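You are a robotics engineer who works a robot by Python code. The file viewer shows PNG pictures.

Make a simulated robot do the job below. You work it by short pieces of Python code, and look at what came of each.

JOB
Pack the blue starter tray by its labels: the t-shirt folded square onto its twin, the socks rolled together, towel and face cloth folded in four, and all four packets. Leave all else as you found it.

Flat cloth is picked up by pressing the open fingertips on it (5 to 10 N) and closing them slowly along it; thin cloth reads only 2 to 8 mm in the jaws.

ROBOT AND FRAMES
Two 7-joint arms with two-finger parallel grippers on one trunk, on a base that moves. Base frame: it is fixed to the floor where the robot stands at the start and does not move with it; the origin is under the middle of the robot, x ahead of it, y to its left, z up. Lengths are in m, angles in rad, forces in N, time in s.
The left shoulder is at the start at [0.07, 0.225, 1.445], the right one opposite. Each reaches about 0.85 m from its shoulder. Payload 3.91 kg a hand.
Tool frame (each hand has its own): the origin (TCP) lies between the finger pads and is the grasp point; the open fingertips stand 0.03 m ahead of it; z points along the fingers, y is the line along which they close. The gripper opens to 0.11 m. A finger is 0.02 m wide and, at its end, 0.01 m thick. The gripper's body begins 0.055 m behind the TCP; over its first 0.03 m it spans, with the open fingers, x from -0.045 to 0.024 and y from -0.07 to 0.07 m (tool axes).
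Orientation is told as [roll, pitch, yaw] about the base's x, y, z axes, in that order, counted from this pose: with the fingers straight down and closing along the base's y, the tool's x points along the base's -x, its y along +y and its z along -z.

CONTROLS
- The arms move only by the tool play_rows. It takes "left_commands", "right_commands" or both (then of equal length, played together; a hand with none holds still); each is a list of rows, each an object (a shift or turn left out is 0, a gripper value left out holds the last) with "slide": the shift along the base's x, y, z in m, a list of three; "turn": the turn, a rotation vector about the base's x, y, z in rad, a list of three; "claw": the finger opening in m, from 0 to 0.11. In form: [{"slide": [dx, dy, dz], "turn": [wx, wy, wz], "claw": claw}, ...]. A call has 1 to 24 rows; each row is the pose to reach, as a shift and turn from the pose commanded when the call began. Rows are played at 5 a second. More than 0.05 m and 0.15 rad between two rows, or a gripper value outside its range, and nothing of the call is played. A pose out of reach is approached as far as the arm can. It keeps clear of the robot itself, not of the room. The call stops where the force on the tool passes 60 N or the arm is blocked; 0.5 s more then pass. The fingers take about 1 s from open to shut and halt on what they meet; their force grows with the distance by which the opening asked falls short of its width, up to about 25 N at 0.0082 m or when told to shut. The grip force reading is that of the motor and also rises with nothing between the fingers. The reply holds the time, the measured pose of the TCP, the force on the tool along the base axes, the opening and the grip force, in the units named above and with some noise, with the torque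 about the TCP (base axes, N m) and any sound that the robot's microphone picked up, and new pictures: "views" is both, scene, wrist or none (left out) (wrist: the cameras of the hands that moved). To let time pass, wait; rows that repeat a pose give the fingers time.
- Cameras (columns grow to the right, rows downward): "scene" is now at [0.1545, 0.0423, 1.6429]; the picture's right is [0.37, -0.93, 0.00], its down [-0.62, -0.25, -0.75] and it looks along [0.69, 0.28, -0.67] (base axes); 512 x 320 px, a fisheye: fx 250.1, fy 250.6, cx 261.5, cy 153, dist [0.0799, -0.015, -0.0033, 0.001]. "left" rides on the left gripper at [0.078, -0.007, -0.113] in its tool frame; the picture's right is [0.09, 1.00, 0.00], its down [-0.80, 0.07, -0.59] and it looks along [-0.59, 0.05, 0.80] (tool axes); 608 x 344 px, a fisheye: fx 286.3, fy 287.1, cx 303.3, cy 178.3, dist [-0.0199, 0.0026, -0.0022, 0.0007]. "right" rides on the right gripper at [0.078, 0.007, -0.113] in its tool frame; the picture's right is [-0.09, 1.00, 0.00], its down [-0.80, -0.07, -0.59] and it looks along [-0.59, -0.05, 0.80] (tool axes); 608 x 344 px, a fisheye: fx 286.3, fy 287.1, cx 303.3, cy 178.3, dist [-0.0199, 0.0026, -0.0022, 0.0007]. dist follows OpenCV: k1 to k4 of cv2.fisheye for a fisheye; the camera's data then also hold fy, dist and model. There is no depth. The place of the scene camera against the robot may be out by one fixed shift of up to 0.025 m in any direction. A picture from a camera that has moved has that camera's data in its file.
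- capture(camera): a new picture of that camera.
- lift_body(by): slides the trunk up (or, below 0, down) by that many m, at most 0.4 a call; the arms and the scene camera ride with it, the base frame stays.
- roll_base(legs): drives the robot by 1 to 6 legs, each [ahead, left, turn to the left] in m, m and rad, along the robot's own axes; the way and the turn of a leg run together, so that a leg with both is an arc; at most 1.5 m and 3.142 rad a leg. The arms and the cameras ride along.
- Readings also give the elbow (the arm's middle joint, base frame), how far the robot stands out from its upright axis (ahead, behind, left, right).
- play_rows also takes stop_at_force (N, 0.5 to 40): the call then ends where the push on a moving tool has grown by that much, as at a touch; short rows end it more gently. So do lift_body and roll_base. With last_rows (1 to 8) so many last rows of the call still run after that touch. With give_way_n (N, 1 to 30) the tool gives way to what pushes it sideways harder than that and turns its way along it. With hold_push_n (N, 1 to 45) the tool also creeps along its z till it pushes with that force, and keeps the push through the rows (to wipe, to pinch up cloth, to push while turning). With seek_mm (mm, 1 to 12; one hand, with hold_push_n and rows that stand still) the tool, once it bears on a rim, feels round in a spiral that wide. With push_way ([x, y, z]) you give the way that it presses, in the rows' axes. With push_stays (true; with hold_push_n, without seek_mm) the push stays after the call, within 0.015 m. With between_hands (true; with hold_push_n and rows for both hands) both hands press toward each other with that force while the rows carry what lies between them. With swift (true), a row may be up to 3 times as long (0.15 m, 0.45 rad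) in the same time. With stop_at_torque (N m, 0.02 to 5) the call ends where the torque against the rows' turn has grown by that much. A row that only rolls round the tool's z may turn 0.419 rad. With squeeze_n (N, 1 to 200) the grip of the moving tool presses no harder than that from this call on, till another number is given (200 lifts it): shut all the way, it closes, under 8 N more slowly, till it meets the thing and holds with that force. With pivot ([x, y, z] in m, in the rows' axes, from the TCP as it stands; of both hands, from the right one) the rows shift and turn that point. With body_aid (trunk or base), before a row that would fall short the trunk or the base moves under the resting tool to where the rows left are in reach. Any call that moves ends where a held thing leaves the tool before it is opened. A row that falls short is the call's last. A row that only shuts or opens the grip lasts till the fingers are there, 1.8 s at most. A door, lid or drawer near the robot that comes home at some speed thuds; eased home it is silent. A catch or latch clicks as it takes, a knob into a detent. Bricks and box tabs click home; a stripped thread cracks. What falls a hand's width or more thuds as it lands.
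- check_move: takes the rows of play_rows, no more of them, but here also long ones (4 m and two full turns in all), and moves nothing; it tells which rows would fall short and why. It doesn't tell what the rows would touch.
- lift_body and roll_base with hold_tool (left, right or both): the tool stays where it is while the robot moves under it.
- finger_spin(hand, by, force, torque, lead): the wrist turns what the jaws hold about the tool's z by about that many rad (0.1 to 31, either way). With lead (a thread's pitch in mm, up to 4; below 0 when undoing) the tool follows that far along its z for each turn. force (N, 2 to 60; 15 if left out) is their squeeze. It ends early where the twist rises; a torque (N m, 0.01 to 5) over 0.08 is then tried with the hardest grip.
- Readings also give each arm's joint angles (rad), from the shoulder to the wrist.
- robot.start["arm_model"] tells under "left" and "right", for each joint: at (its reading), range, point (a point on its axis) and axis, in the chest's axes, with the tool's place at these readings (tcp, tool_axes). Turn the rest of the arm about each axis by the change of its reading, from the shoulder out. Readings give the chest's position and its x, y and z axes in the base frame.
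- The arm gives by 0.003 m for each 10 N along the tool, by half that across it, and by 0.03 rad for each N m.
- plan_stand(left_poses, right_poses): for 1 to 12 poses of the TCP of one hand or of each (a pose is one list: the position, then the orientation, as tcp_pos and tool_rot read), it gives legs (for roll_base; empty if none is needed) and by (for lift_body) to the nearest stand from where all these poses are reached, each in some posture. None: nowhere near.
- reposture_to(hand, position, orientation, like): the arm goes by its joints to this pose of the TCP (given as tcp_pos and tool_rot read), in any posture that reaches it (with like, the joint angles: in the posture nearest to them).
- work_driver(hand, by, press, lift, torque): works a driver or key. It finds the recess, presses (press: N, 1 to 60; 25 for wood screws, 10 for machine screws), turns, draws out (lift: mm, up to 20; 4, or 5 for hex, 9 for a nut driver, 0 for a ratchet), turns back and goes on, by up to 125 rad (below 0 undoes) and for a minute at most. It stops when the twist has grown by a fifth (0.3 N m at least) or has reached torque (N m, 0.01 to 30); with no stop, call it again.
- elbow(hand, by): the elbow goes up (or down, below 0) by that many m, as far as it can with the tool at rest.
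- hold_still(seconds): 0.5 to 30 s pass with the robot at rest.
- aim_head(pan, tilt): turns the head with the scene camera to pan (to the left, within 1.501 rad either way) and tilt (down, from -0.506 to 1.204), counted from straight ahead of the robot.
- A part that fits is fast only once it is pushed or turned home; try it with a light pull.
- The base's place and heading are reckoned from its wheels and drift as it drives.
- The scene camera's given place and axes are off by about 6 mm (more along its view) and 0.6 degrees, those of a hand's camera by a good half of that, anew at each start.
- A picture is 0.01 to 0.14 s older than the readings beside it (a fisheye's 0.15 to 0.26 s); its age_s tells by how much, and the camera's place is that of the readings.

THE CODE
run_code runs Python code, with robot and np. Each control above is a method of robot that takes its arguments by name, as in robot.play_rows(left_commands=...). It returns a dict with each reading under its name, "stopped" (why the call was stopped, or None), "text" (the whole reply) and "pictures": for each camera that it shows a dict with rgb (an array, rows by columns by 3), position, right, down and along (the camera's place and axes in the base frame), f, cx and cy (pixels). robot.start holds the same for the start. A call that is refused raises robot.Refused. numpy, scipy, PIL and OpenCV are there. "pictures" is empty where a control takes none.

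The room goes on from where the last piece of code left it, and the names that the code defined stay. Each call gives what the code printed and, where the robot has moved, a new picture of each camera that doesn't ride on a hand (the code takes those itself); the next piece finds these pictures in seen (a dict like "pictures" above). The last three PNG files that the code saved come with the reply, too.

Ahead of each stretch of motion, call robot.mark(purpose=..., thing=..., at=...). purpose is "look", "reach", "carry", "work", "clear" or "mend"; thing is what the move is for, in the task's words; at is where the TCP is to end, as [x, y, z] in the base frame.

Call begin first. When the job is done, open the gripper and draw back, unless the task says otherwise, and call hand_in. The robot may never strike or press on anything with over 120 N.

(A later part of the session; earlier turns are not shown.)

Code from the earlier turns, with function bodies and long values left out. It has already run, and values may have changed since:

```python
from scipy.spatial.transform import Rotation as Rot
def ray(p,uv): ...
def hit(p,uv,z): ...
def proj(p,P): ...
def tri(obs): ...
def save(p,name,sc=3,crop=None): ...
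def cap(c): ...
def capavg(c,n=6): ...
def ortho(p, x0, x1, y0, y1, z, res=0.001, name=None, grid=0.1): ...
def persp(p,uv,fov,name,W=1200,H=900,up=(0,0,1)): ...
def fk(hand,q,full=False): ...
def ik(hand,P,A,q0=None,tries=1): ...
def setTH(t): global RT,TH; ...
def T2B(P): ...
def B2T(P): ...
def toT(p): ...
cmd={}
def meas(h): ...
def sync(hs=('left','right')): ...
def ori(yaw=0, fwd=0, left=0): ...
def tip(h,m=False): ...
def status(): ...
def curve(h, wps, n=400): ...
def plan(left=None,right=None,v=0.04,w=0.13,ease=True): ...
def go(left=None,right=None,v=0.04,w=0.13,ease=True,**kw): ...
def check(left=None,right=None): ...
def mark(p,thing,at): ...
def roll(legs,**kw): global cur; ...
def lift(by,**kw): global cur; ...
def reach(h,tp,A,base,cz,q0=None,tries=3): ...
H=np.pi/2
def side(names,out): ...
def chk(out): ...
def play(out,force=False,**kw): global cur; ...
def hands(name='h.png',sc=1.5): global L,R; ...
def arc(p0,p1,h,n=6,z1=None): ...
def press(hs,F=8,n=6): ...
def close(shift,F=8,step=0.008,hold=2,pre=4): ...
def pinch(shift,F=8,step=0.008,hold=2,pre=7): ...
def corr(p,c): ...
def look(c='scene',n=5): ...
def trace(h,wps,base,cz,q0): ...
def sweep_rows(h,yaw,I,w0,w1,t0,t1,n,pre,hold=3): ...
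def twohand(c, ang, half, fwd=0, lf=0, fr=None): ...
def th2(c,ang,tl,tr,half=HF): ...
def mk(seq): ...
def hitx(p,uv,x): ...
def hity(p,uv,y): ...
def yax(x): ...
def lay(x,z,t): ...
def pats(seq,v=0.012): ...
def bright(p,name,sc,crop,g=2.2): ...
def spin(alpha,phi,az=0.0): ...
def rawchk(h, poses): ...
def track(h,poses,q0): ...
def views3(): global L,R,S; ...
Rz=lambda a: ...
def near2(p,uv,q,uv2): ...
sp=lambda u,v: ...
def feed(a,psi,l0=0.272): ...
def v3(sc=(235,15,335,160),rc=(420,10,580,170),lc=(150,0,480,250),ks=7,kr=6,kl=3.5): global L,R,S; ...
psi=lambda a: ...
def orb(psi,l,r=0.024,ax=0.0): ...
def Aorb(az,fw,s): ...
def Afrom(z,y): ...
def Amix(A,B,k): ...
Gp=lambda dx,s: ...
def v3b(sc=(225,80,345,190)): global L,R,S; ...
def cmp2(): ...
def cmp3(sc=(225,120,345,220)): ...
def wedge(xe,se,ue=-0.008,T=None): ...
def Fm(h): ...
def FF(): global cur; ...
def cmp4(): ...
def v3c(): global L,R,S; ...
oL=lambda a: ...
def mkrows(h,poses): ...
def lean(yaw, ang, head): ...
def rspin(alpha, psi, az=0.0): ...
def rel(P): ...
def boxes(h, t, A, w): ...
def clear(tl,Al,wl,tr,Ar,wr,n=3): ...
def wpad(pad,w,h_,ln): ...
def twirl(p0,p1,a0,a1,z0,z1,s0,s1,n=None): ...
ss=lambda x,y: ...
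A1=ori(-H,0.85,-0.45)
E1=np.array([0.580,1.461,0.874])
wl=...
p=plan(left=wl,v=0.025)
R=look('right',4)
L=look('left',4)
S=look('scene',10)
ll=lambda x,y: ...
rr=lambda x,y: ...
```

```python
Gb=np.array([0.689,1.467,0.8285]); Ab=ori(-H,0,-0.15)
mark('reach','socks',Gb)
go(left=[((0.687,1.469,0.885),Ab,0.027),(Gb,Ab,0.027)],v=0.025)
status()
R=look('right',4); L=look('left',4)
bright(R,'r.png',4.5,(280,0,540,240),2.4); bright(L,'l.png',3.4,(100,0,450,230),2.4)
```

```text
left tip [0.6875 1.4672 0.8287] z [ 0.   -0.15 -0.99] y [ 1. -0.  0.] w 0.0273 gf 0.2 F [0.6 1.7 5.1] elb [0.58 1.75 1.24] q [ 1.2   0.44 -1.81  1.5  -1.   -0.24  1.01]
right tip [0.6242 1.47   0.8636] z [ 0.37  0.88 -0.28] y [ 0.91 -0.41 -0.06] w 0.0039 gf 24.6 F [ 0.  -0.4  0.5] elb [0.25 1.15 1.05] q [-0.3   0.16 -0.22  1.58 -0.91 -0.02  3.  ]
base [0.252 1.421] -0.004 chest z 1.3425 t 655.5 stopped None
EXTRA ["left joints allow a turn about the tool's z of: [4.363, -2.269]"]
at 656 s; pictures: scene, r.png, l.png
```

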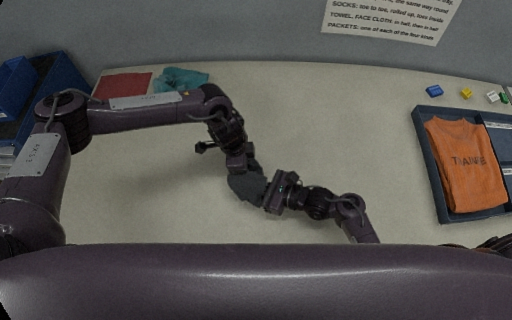

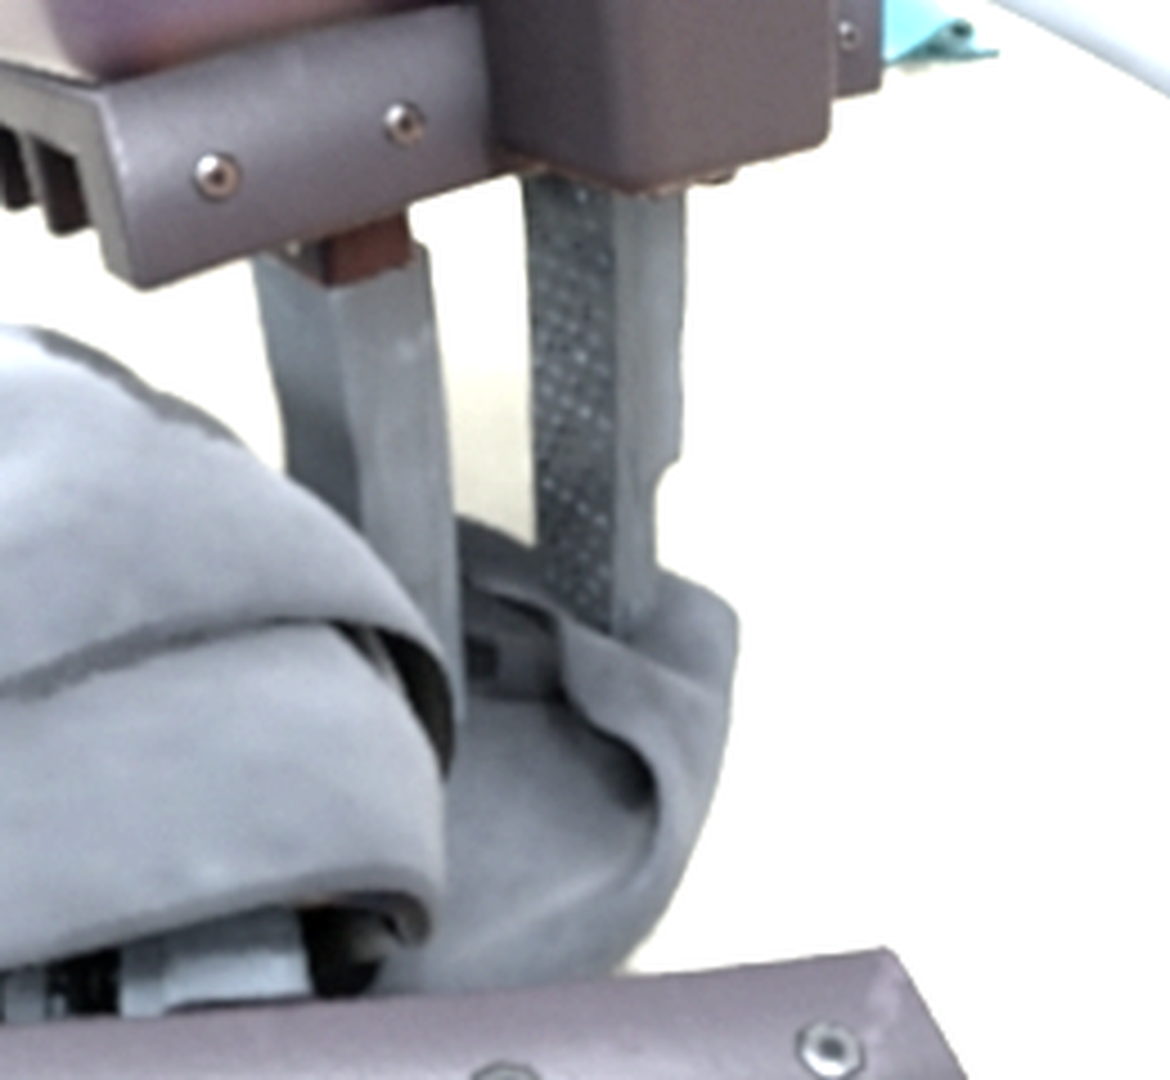

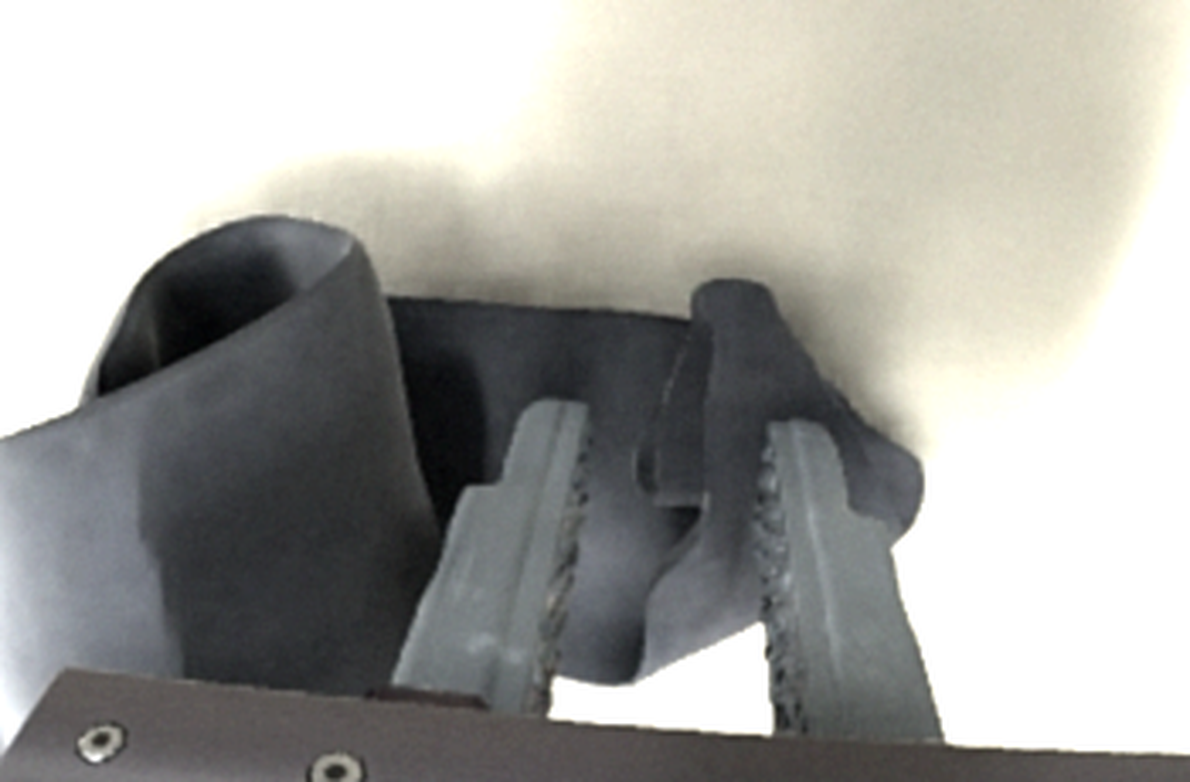

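```python
go(left=[((0.689,1.467,0.839),None,0.03),((0.6925,1.467,0.838),None,0.036),((0.6925,1.467,0.8285),None,0.036)],v=0.01)
go(left=[((0.6925+0.018-w_/2 if w_>0.005 else 0.7075,1.467,0.8283),None,w_) for w_ in (0.028,0.02,0.0125,0.0)],v=0.01,ease=False,squeeze_n=12)
cur=robot.hold_still(seconds=0.6)
status()
R=look('right',4); L=look('left',4)
bright(R,'r.png',4.5,(280,0,540,240),2.4); bright(L,'l.png',3.4,(100,0,450,230),2.4)
```

```text
left tip [0.7067 1.4672 0.8285] z [ 0.01 -0.15 -0.99] y [1.   0.   0.01] w 0.0031 gf 25.2 F [-1.6  2.4  3.5] elb [0.59 1.75 1.24] q [ 1.21  0.41 -1.82  1.43 -1.   -0.2   0.98]
right tip [0.6248 1.4701 0.8635] z [ 0.37  0.88 -0.28] y [ 0.91 -0.41 -0.06] w 0.0039 gf 25.2 F [-0.  -0.2  0. ] elb [0.25 1.15 1.05] q [-0.3   0.16 -0.22  1.58 -0.91 -0.02  3.  ]
base [0.252 1.421] -0.004 chest z 1.3432 t 658.9 stopped None
at 659 s; pictures: scene, r.png, l.png
```

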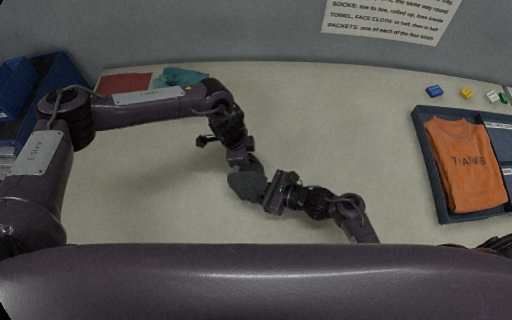

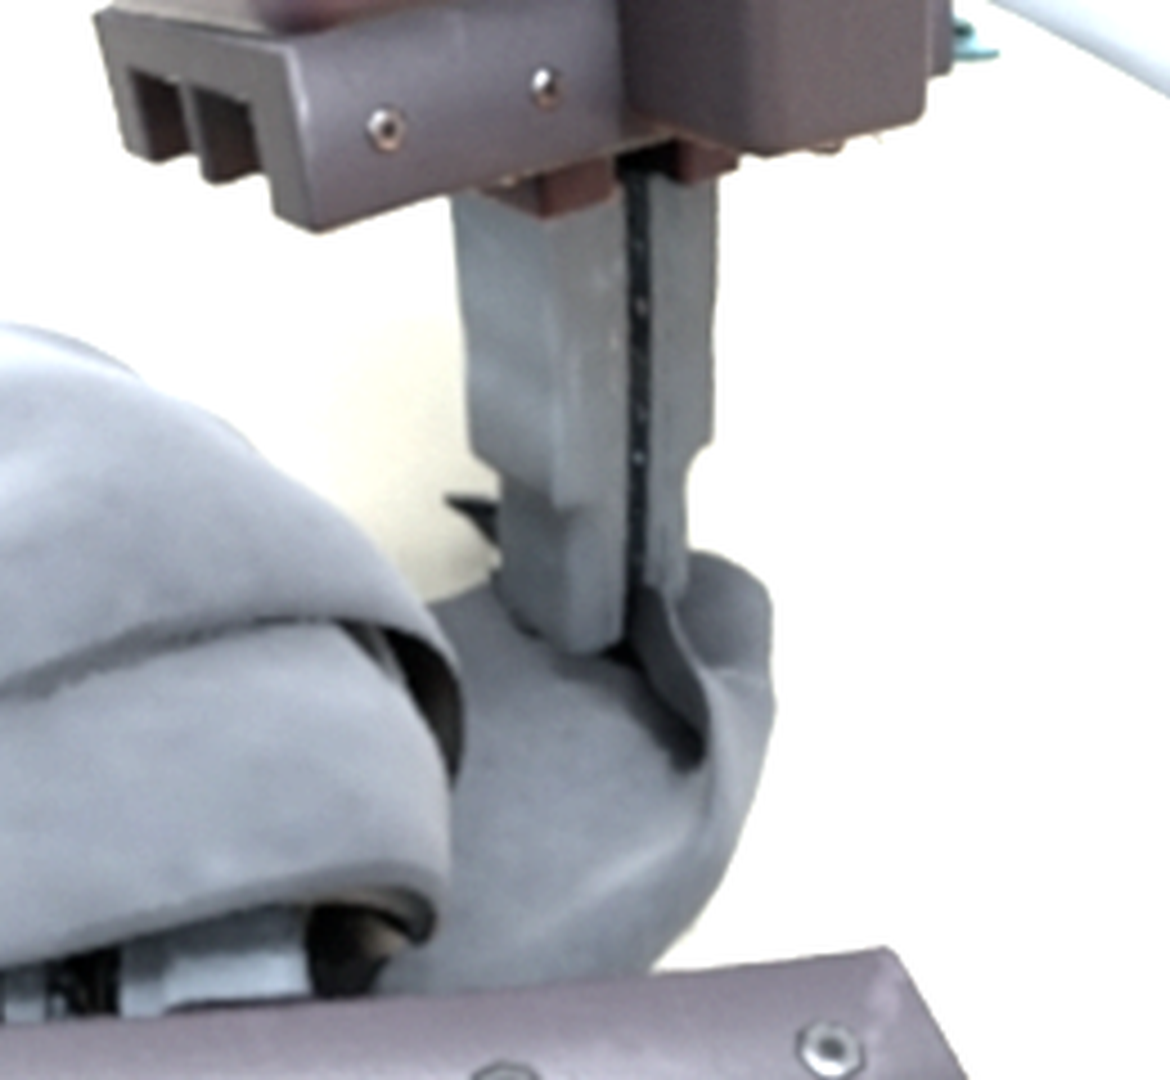

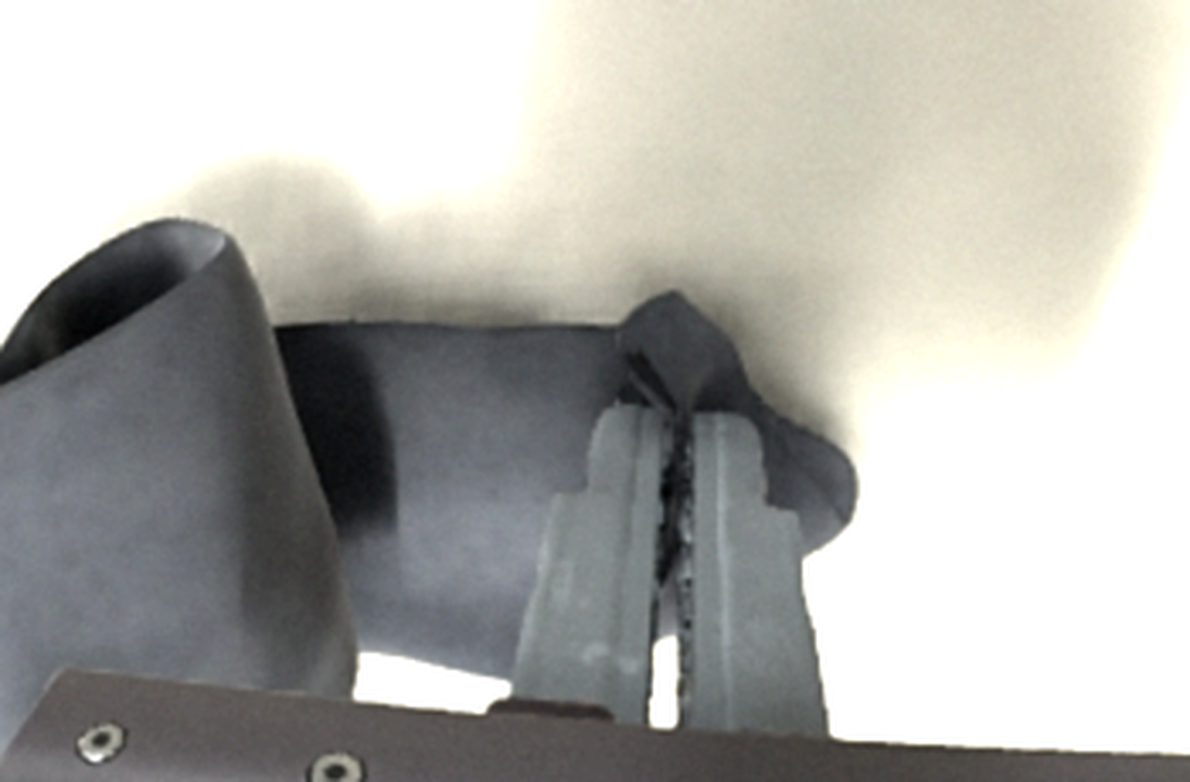

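```python
wl=[((0.718,1.467,0.865),ori(-H,0.0,-0.2),None),((0.70,1.467,0.905),ori(-H,0.15,-0.22),None),((0.665,1.467,0.93),ori(-H,0.35,-0.28),None)]
mark('work','socks',wl[-1][0])
go(left=wl,v=0.02)
status()
R=look('right',4); L=look('left',4); S=look('scene',10)
bright(R,'r.png',3.4,(190,0,540,240),2.2); bright(L,'l.png',3.4,(100,0,450,230),2.4); bright(S,'s.png',8,(170,100,330,240),2.4)
```

```text
left tip [0.6631 1.4678 0.9286] z [ 0.34 -0.27 -0.9 ] y [0.94 0.05 0.34] w 0.0031 gf 12.9 F [-1.5  1.3  0.7] elb [0.55 1.83 1.27] q [ 1.27  0.74 -1.8   2.09 -0.86 -0.64  1.1 ]
right tip [0.6247 1.4704 0.8636] z [ 0.37  0.88 -0.28] y [ 0.91 -0.41 -0.06] w 0.0039 gf 24.9 F [-2.1 -0.2  0.6] elb [0.25 1.15 1.05] q [-0.3   0.16 -0.22  1.58 -0.91 -0.02  3.01]
base [0.252 1.421] -0.004 chest z 1.3422 t 660.8 stopped None
EXTRA ["left joints allow a turn about the tool's z of: [4.538, -2.094]"]
at 662 s; pictures: scene, r.png, l.png, s.png
```

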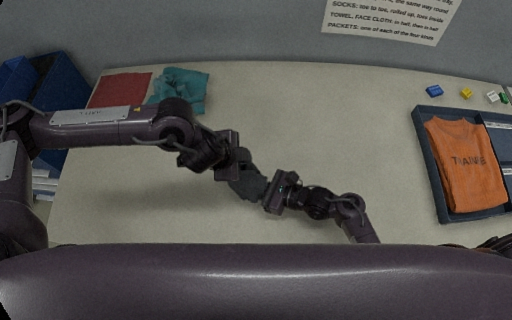

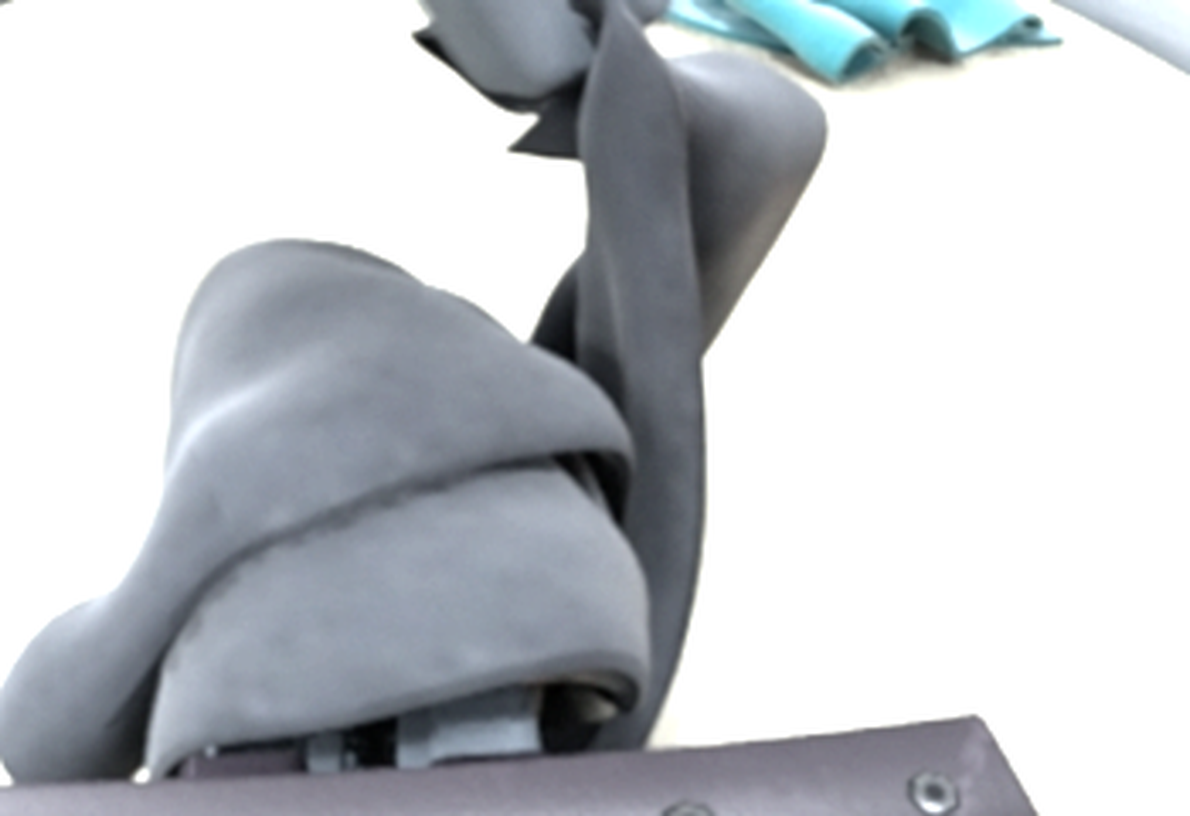

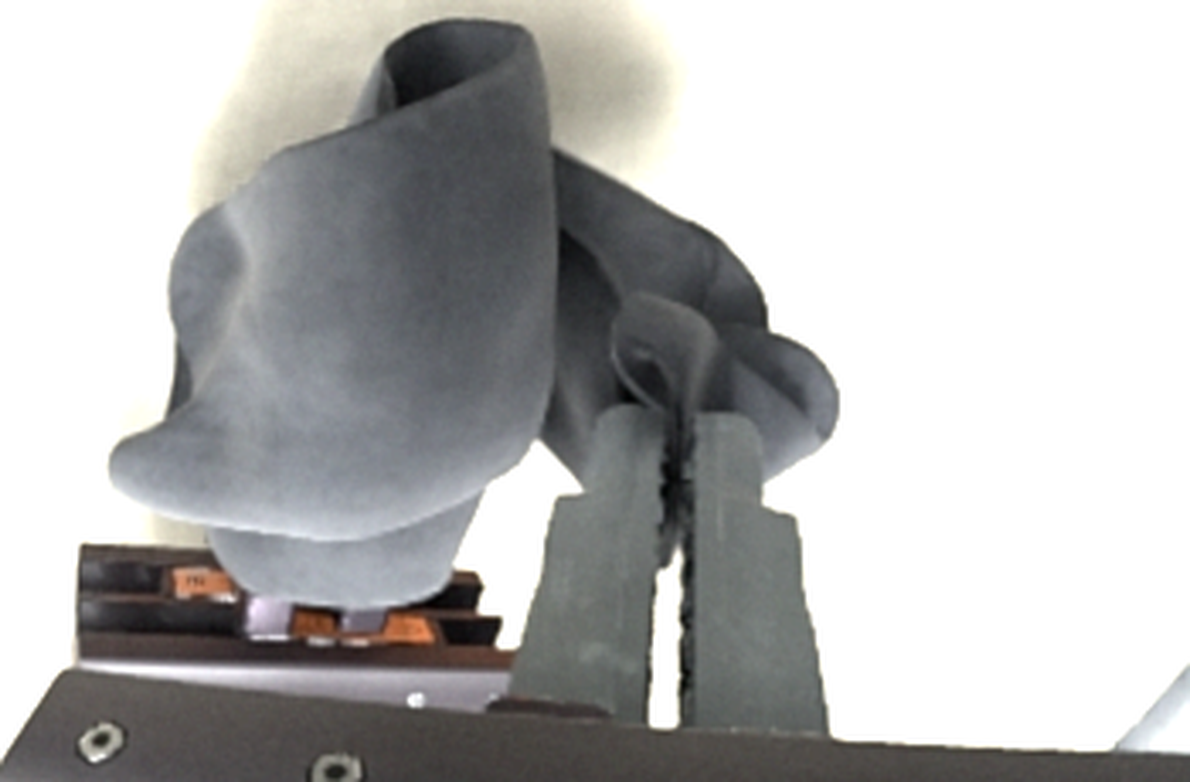

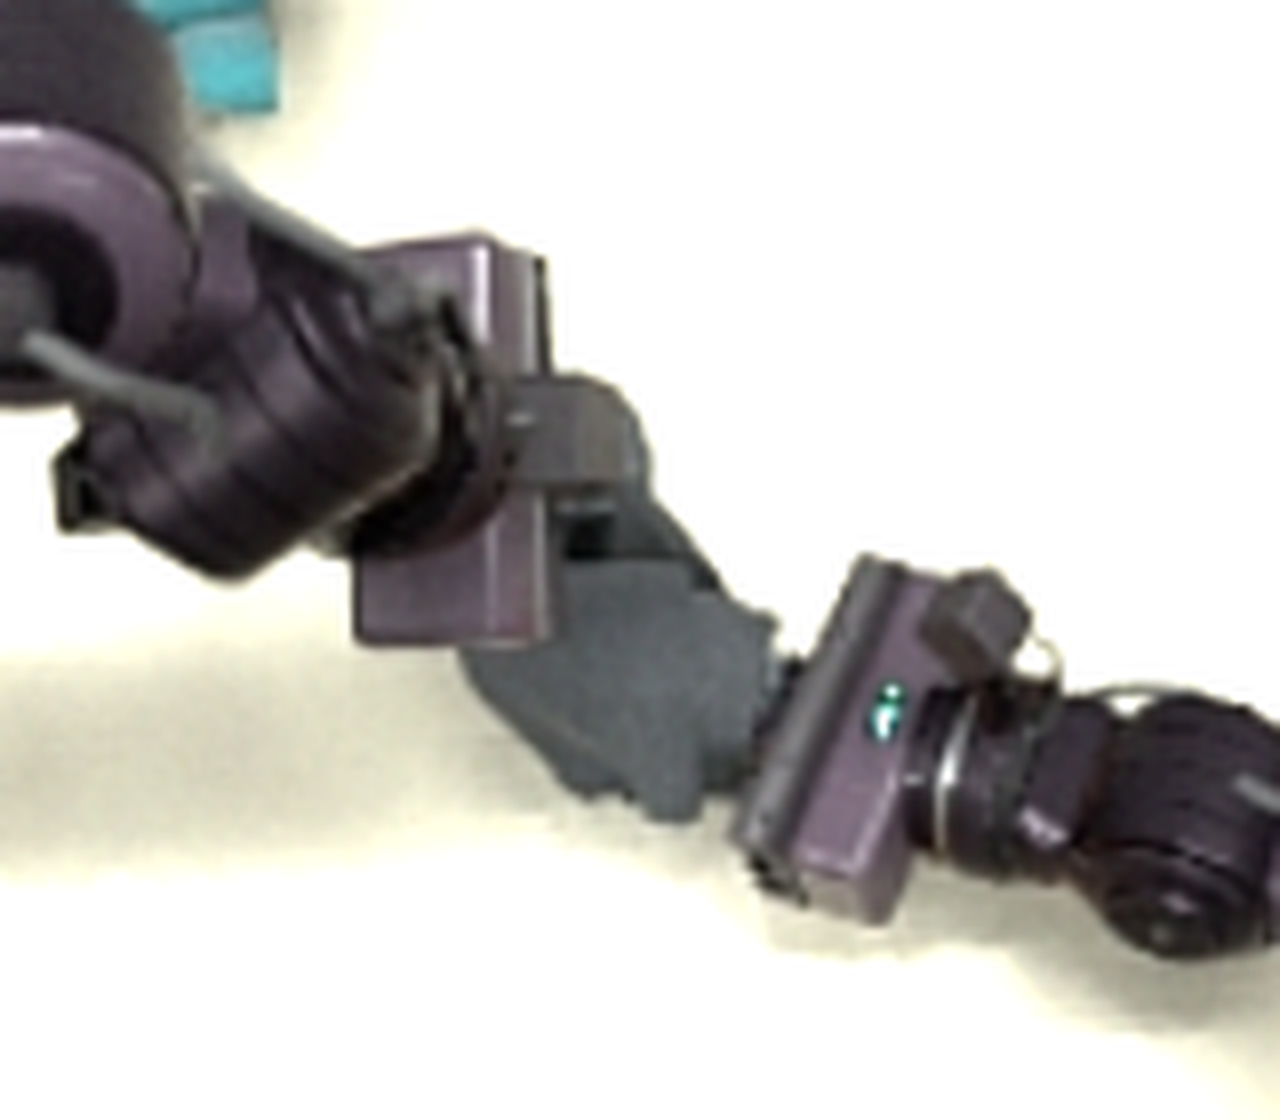

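```python
wl=[((0.628,1.465,0.934),ori(-H,0.6,-0.33),None),((0.597,1.463,0.922),ori(-H,0.8,-0.4),None)]
mark('work','socks',wl[-1][0])
go(left=wl,v=0.015)
status(); print(FF())
R=look('right',4); L=look('left',4); S=look('scene',10)
bright(R,'r.png',3.4,(150,0,500,240),2.2); bright(L,'l.png',3.4,(100,0,450,230),2.4); bright(S,'s.png',8,(170,100,330,240),2.4)
```

```text
left tip [0.5954 1.4641 0.9194] z [ 0.7  -0.35 -0.63] y [0.7  0.15 0.7 ] w 0.0031 gf 13.2 F [-1.2  2.3  0.9] elb [0.55 1.8  1.21] q [ 1.09  0.57 -2.56  2.18  1.25 -0.98 -0.31]
right tip [0.6251 1.4703 0.8634] z [ 0.37  0.88 -0.28] y [ 0.91 -0.41 -0.06] w 0.0039 gf 24.4 F [-1.9 -1.   0. ] elb [0.25 1.15 1.05] q [-0.3   0.16 -0.22  1.58 -0.91 -0.02  3.01]
base [0.252 1.421] -0.004 chest z 1.3423 t 664.5 stopped None
EXTRA ["left joints allow a turn about the tool's z of: [2.618, -3.665]"]
(array([-0.7101,  1.7412,  1.34  ]), array([-1.9755, -1.0538, -0.02  ]))
at 667 s; pictures: scene, r.png, l.png, s.png
```

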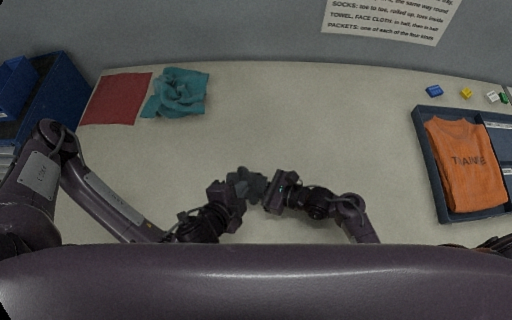

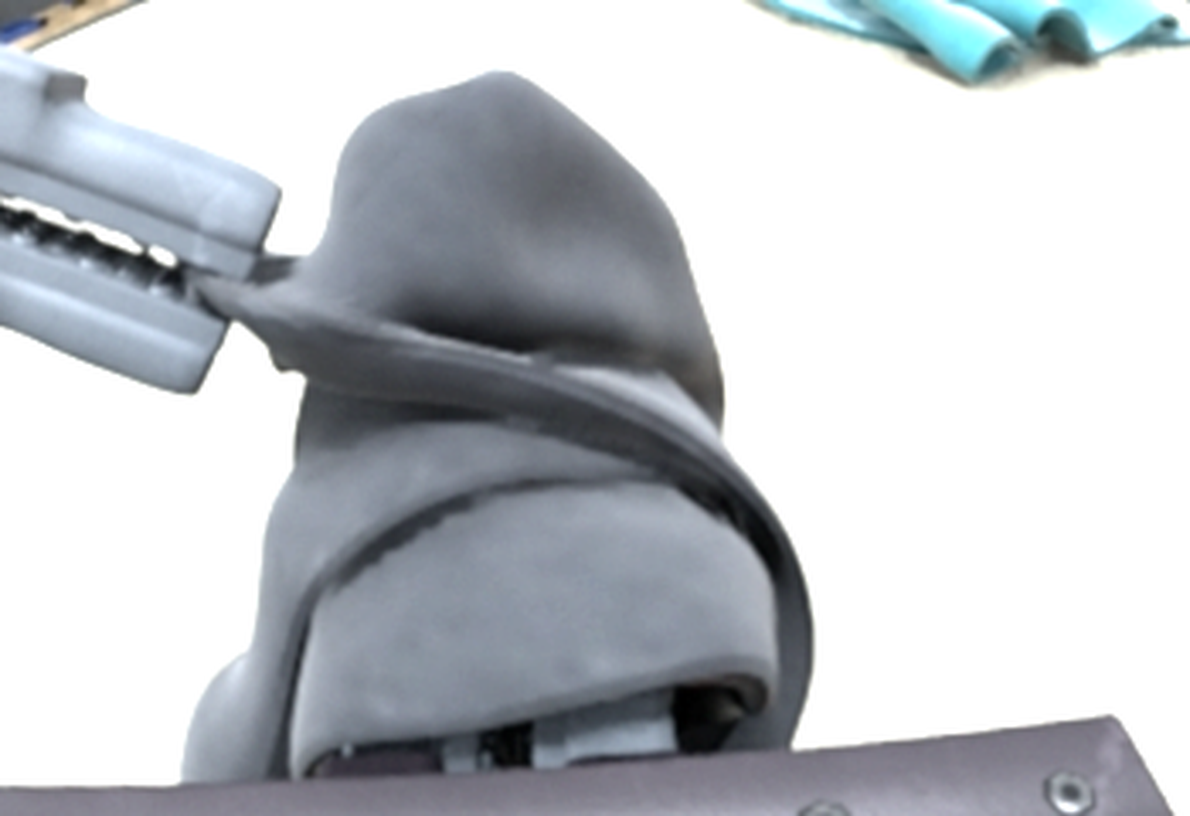

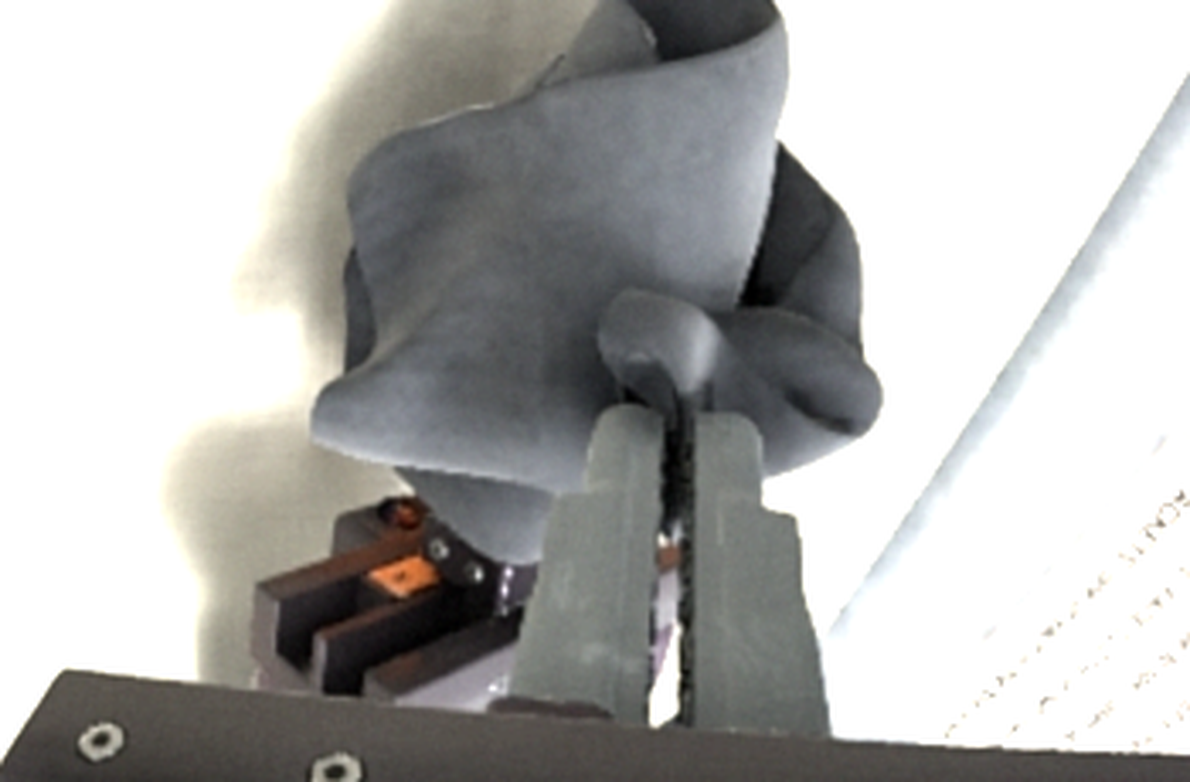

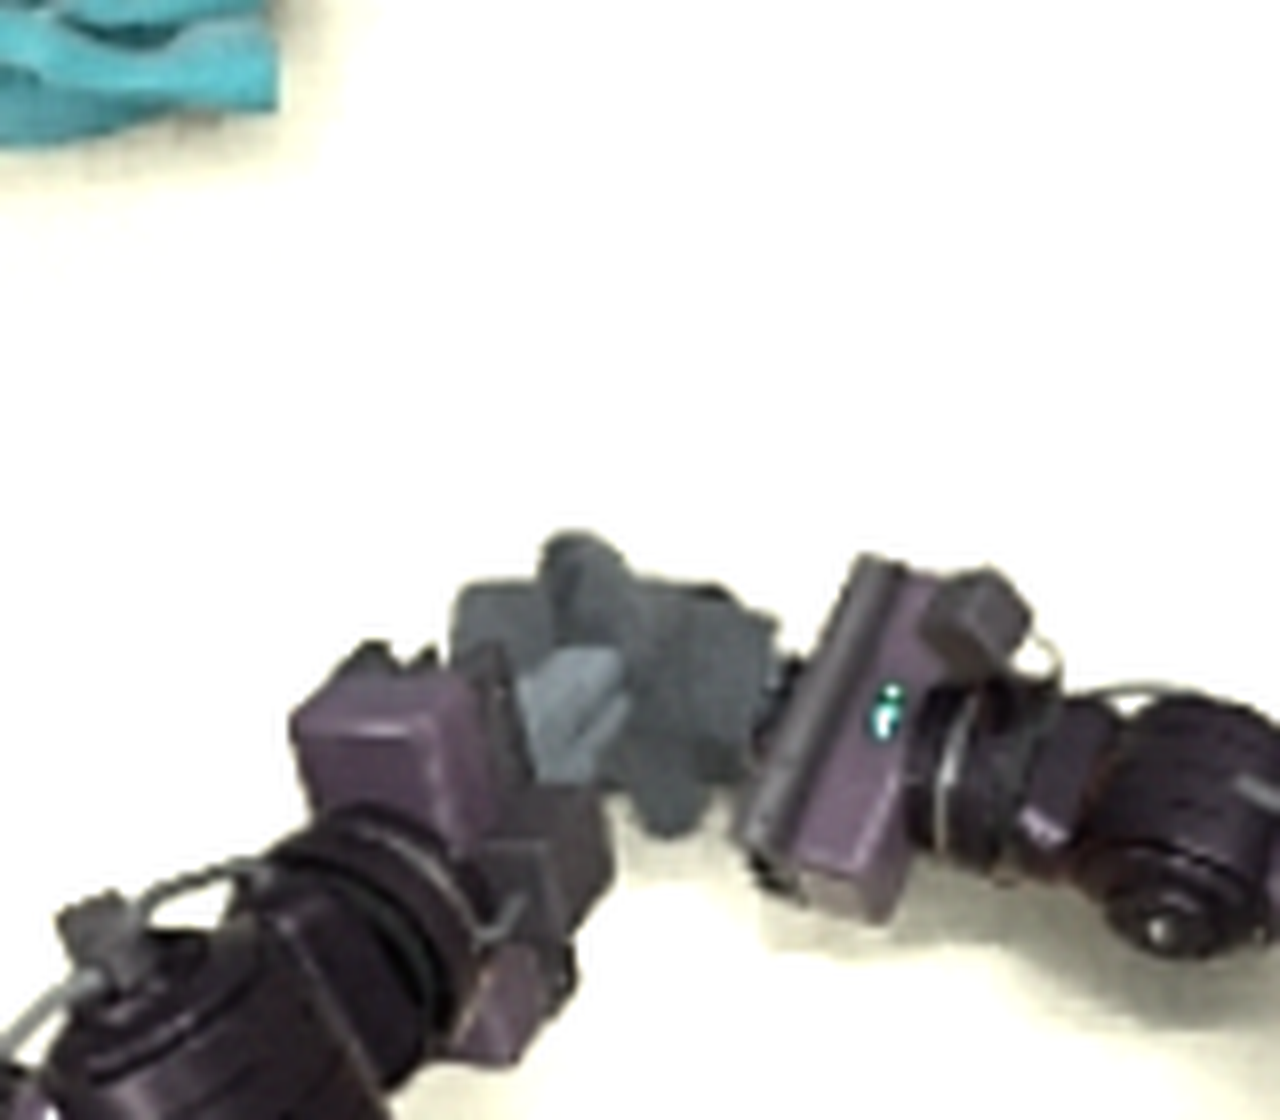

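```python
A1=ori(-H,0.88,-0.44); E1=np.array([0.584,1.462,0.893])
tr_=tip('right'); ax=cmd['right'][1][:,2]
Cz=tr_+0.018*ax; print(Cz)
Acl=Rot.from_rotvec(0.2*np.array([-0.92,0.39,0])).as_matrix()@ori(-H-0.4); print(np.round(Acl,2))
wl=[(E1,A1,None),(E1+[0,0,-0.001],A1,0.016),(E1-0.014*A1[:,2]+[0,0,0.0],A1,0.022),(E1-0.035*A1[:,2]+[0,0.01,0.005],A1,0.03),((0.585,1.505,0.96),ori(-H-0.2,0.35,-0.35),0.06),((Cz[0]+0.004,Cz[1]+0.018,0.945),Acl,0.085)]
p=plan(left=wl,v=0.025); print(chk(p))
print(min(clear(P+0.03*A[:,2],A,c,tip('right'),cmd['right'][1],0.005,1)[0] for P,A,c in p['left']))
mark('work','socks',wl[-1][0])
play(p)
status()
R=look('right',4); L=look('left',4); S=look('scene',10)
bright(R,'r.png',3.4,(150,0,500,240),2.2); bright(L,'l.png',3.4,(130,0,480,230),2.4); bright(S,'s.png',8,(170,100,330,240),2.4)
```

```text
[0.6317 1.4859 0.857 ]
[[ 0.38  0.92 -0.08]
 [ 0.9  -0.39 -0.18]
 [-0.2  -0.   -0.98]]
every row is in reach
(0.018, 'Lf1', 'Rf2')
left tip [0.6342 1.5044 0.9436] z [-0.08 -0.18 -0.98] y [ 0.92 -0.39  0.  ] w 0.085 gf 0.0 F [-1.3  0.4 -0.3] elb [0.57 1.82 1.32] q [ 1.48  0.68 -1.84  1.95 -1.13 -0.06  0.84]
right tip [0.6246 1.4703 0.8637] z [ 0.37  0.88 -0.28] y [ 0.91 -0.41 -0.06] w 0.0039 gf 24.7 F [-1.2 -0.9  0.5] elb [0.25 1.15 1.05] q [-0.3   0.16 -0.22  1.58 -0.91 -0.02  3.  ]
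base [0.252 1.421] -0.004 chest z 1.3426 t 672.8 stopped None
EXTRA ["left joints allow a turn about the tool's z of: [4.014, -2.269]"]
at 673 s; pictures: scene, r.png, l.png, s.png
```

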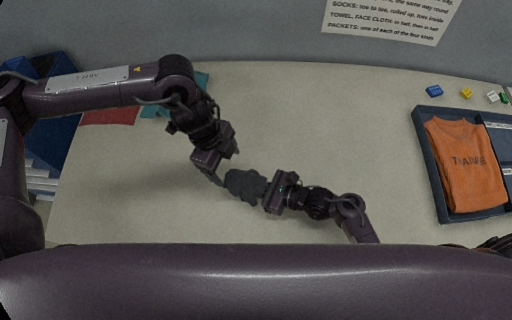

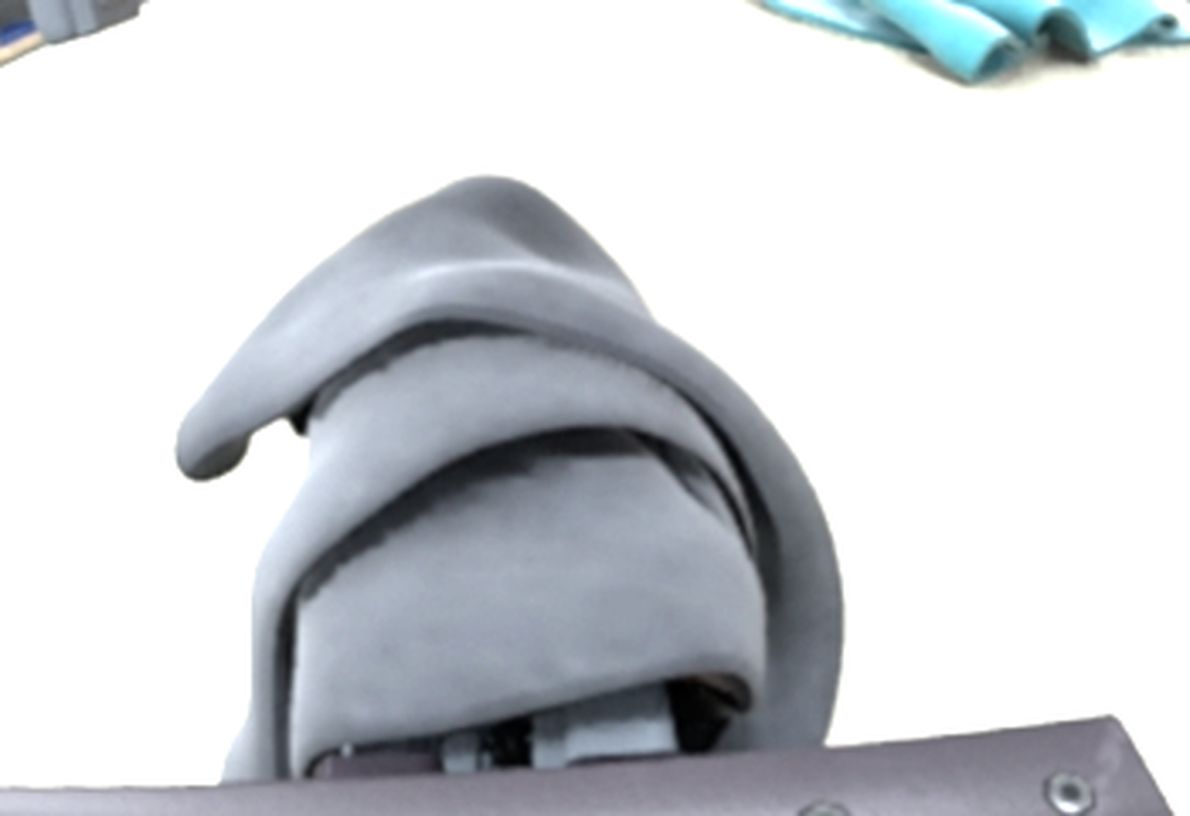

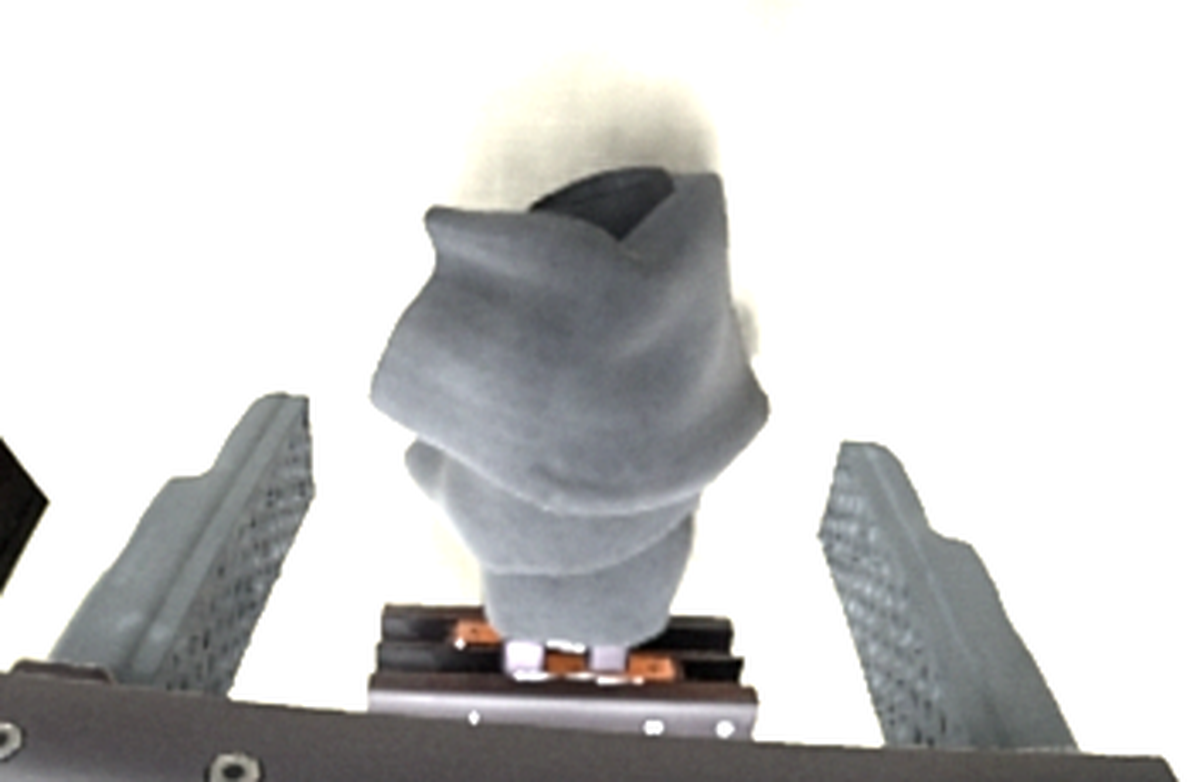

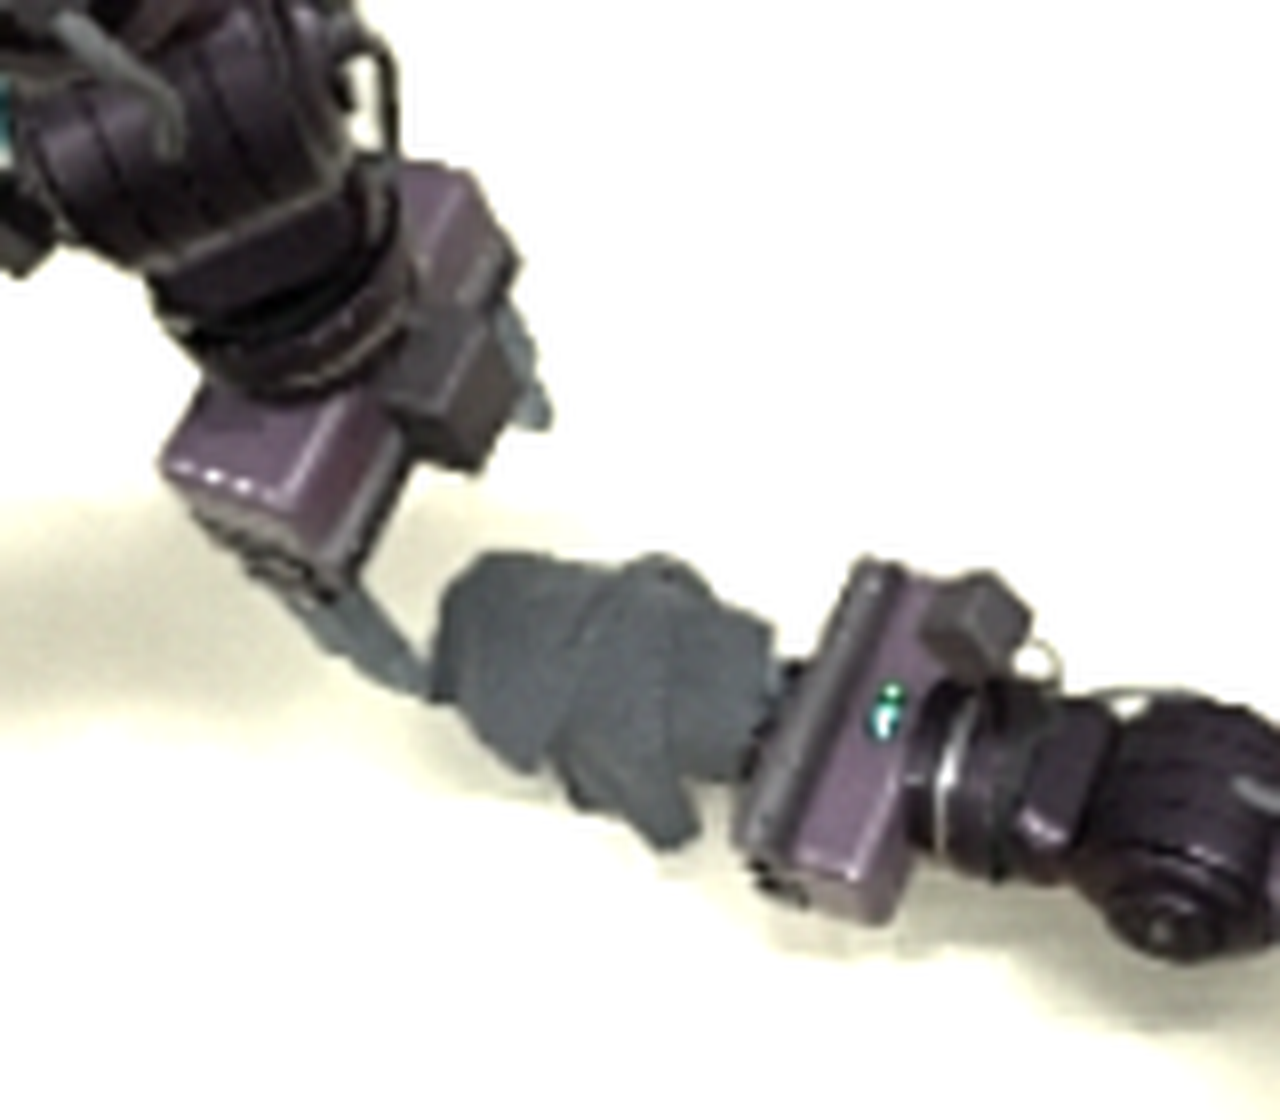

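```python
Cz=tr_+0.021*ax; Tc=Cz+0.025*Acl[:,2]; print(Tc, clear(Tc,Acl,0.015,tr_,cmd['right'][1],0.02))
mark('reach','socks',Tc)
go(left=[(Tc-0.07*Acl[:,2],Acl,0.092),(Tc,Acl,0.092)],v=0.03)
go(left=[(Tc,Acl,w_) for w_ in (0.075,0.058,0.042,0.028,0.018,0.0181)],ease=False)
status()
R=look('right',4); L=look('left',4); S=look('scene',10)
bright(R,'r.png',3.4,(150,0,500,240),2.2); bright(L,'l.png',3.4,(130,0,480,230),2.4); bright(S,'s.png',8,(170,100,330,240),2.4)
```

```text
[0.6309 1.484  0.8317] [(0.008, 'Lf1', 'Rf1'), (0.008, 'Lf2', 'Rf2'), (0.019, 'Lf1', 'Rf2')]
left tip [0.6301 1.4855 0.8302] z [-0.08 -0.19 -0.98] y [ 0.92 -0.39  0.  ] w 0.0187 gf 3.8 F [ 0.9  1.5 -0.4] elb [0.58 1.78 1.26] q [ 1.27  0.53 -1.96  1.69 -0.92 -0.17  0.7 ]
right tip [0.6247 1.4696 0.8636] z [ 0.37  0.88 -0.28] y [ 0.91 -0.41 -0.06] w 0.0039 gf 25.0 F [-2.6 -2.5  1.2] elb [0.25 1.15 1.05] q [-0.3   0.16 -0.22  1.58 -0.91 -0.02  3.  ]
base [0.252 1.421] -0.004 chest z 1.3434 t 683.8 stopped None
EXTRA ["left joints allow a turn about the tool's z of: [4.014, -2.618]"]
at 684 s; pictures: scene, r.png, l.png, s.png
```

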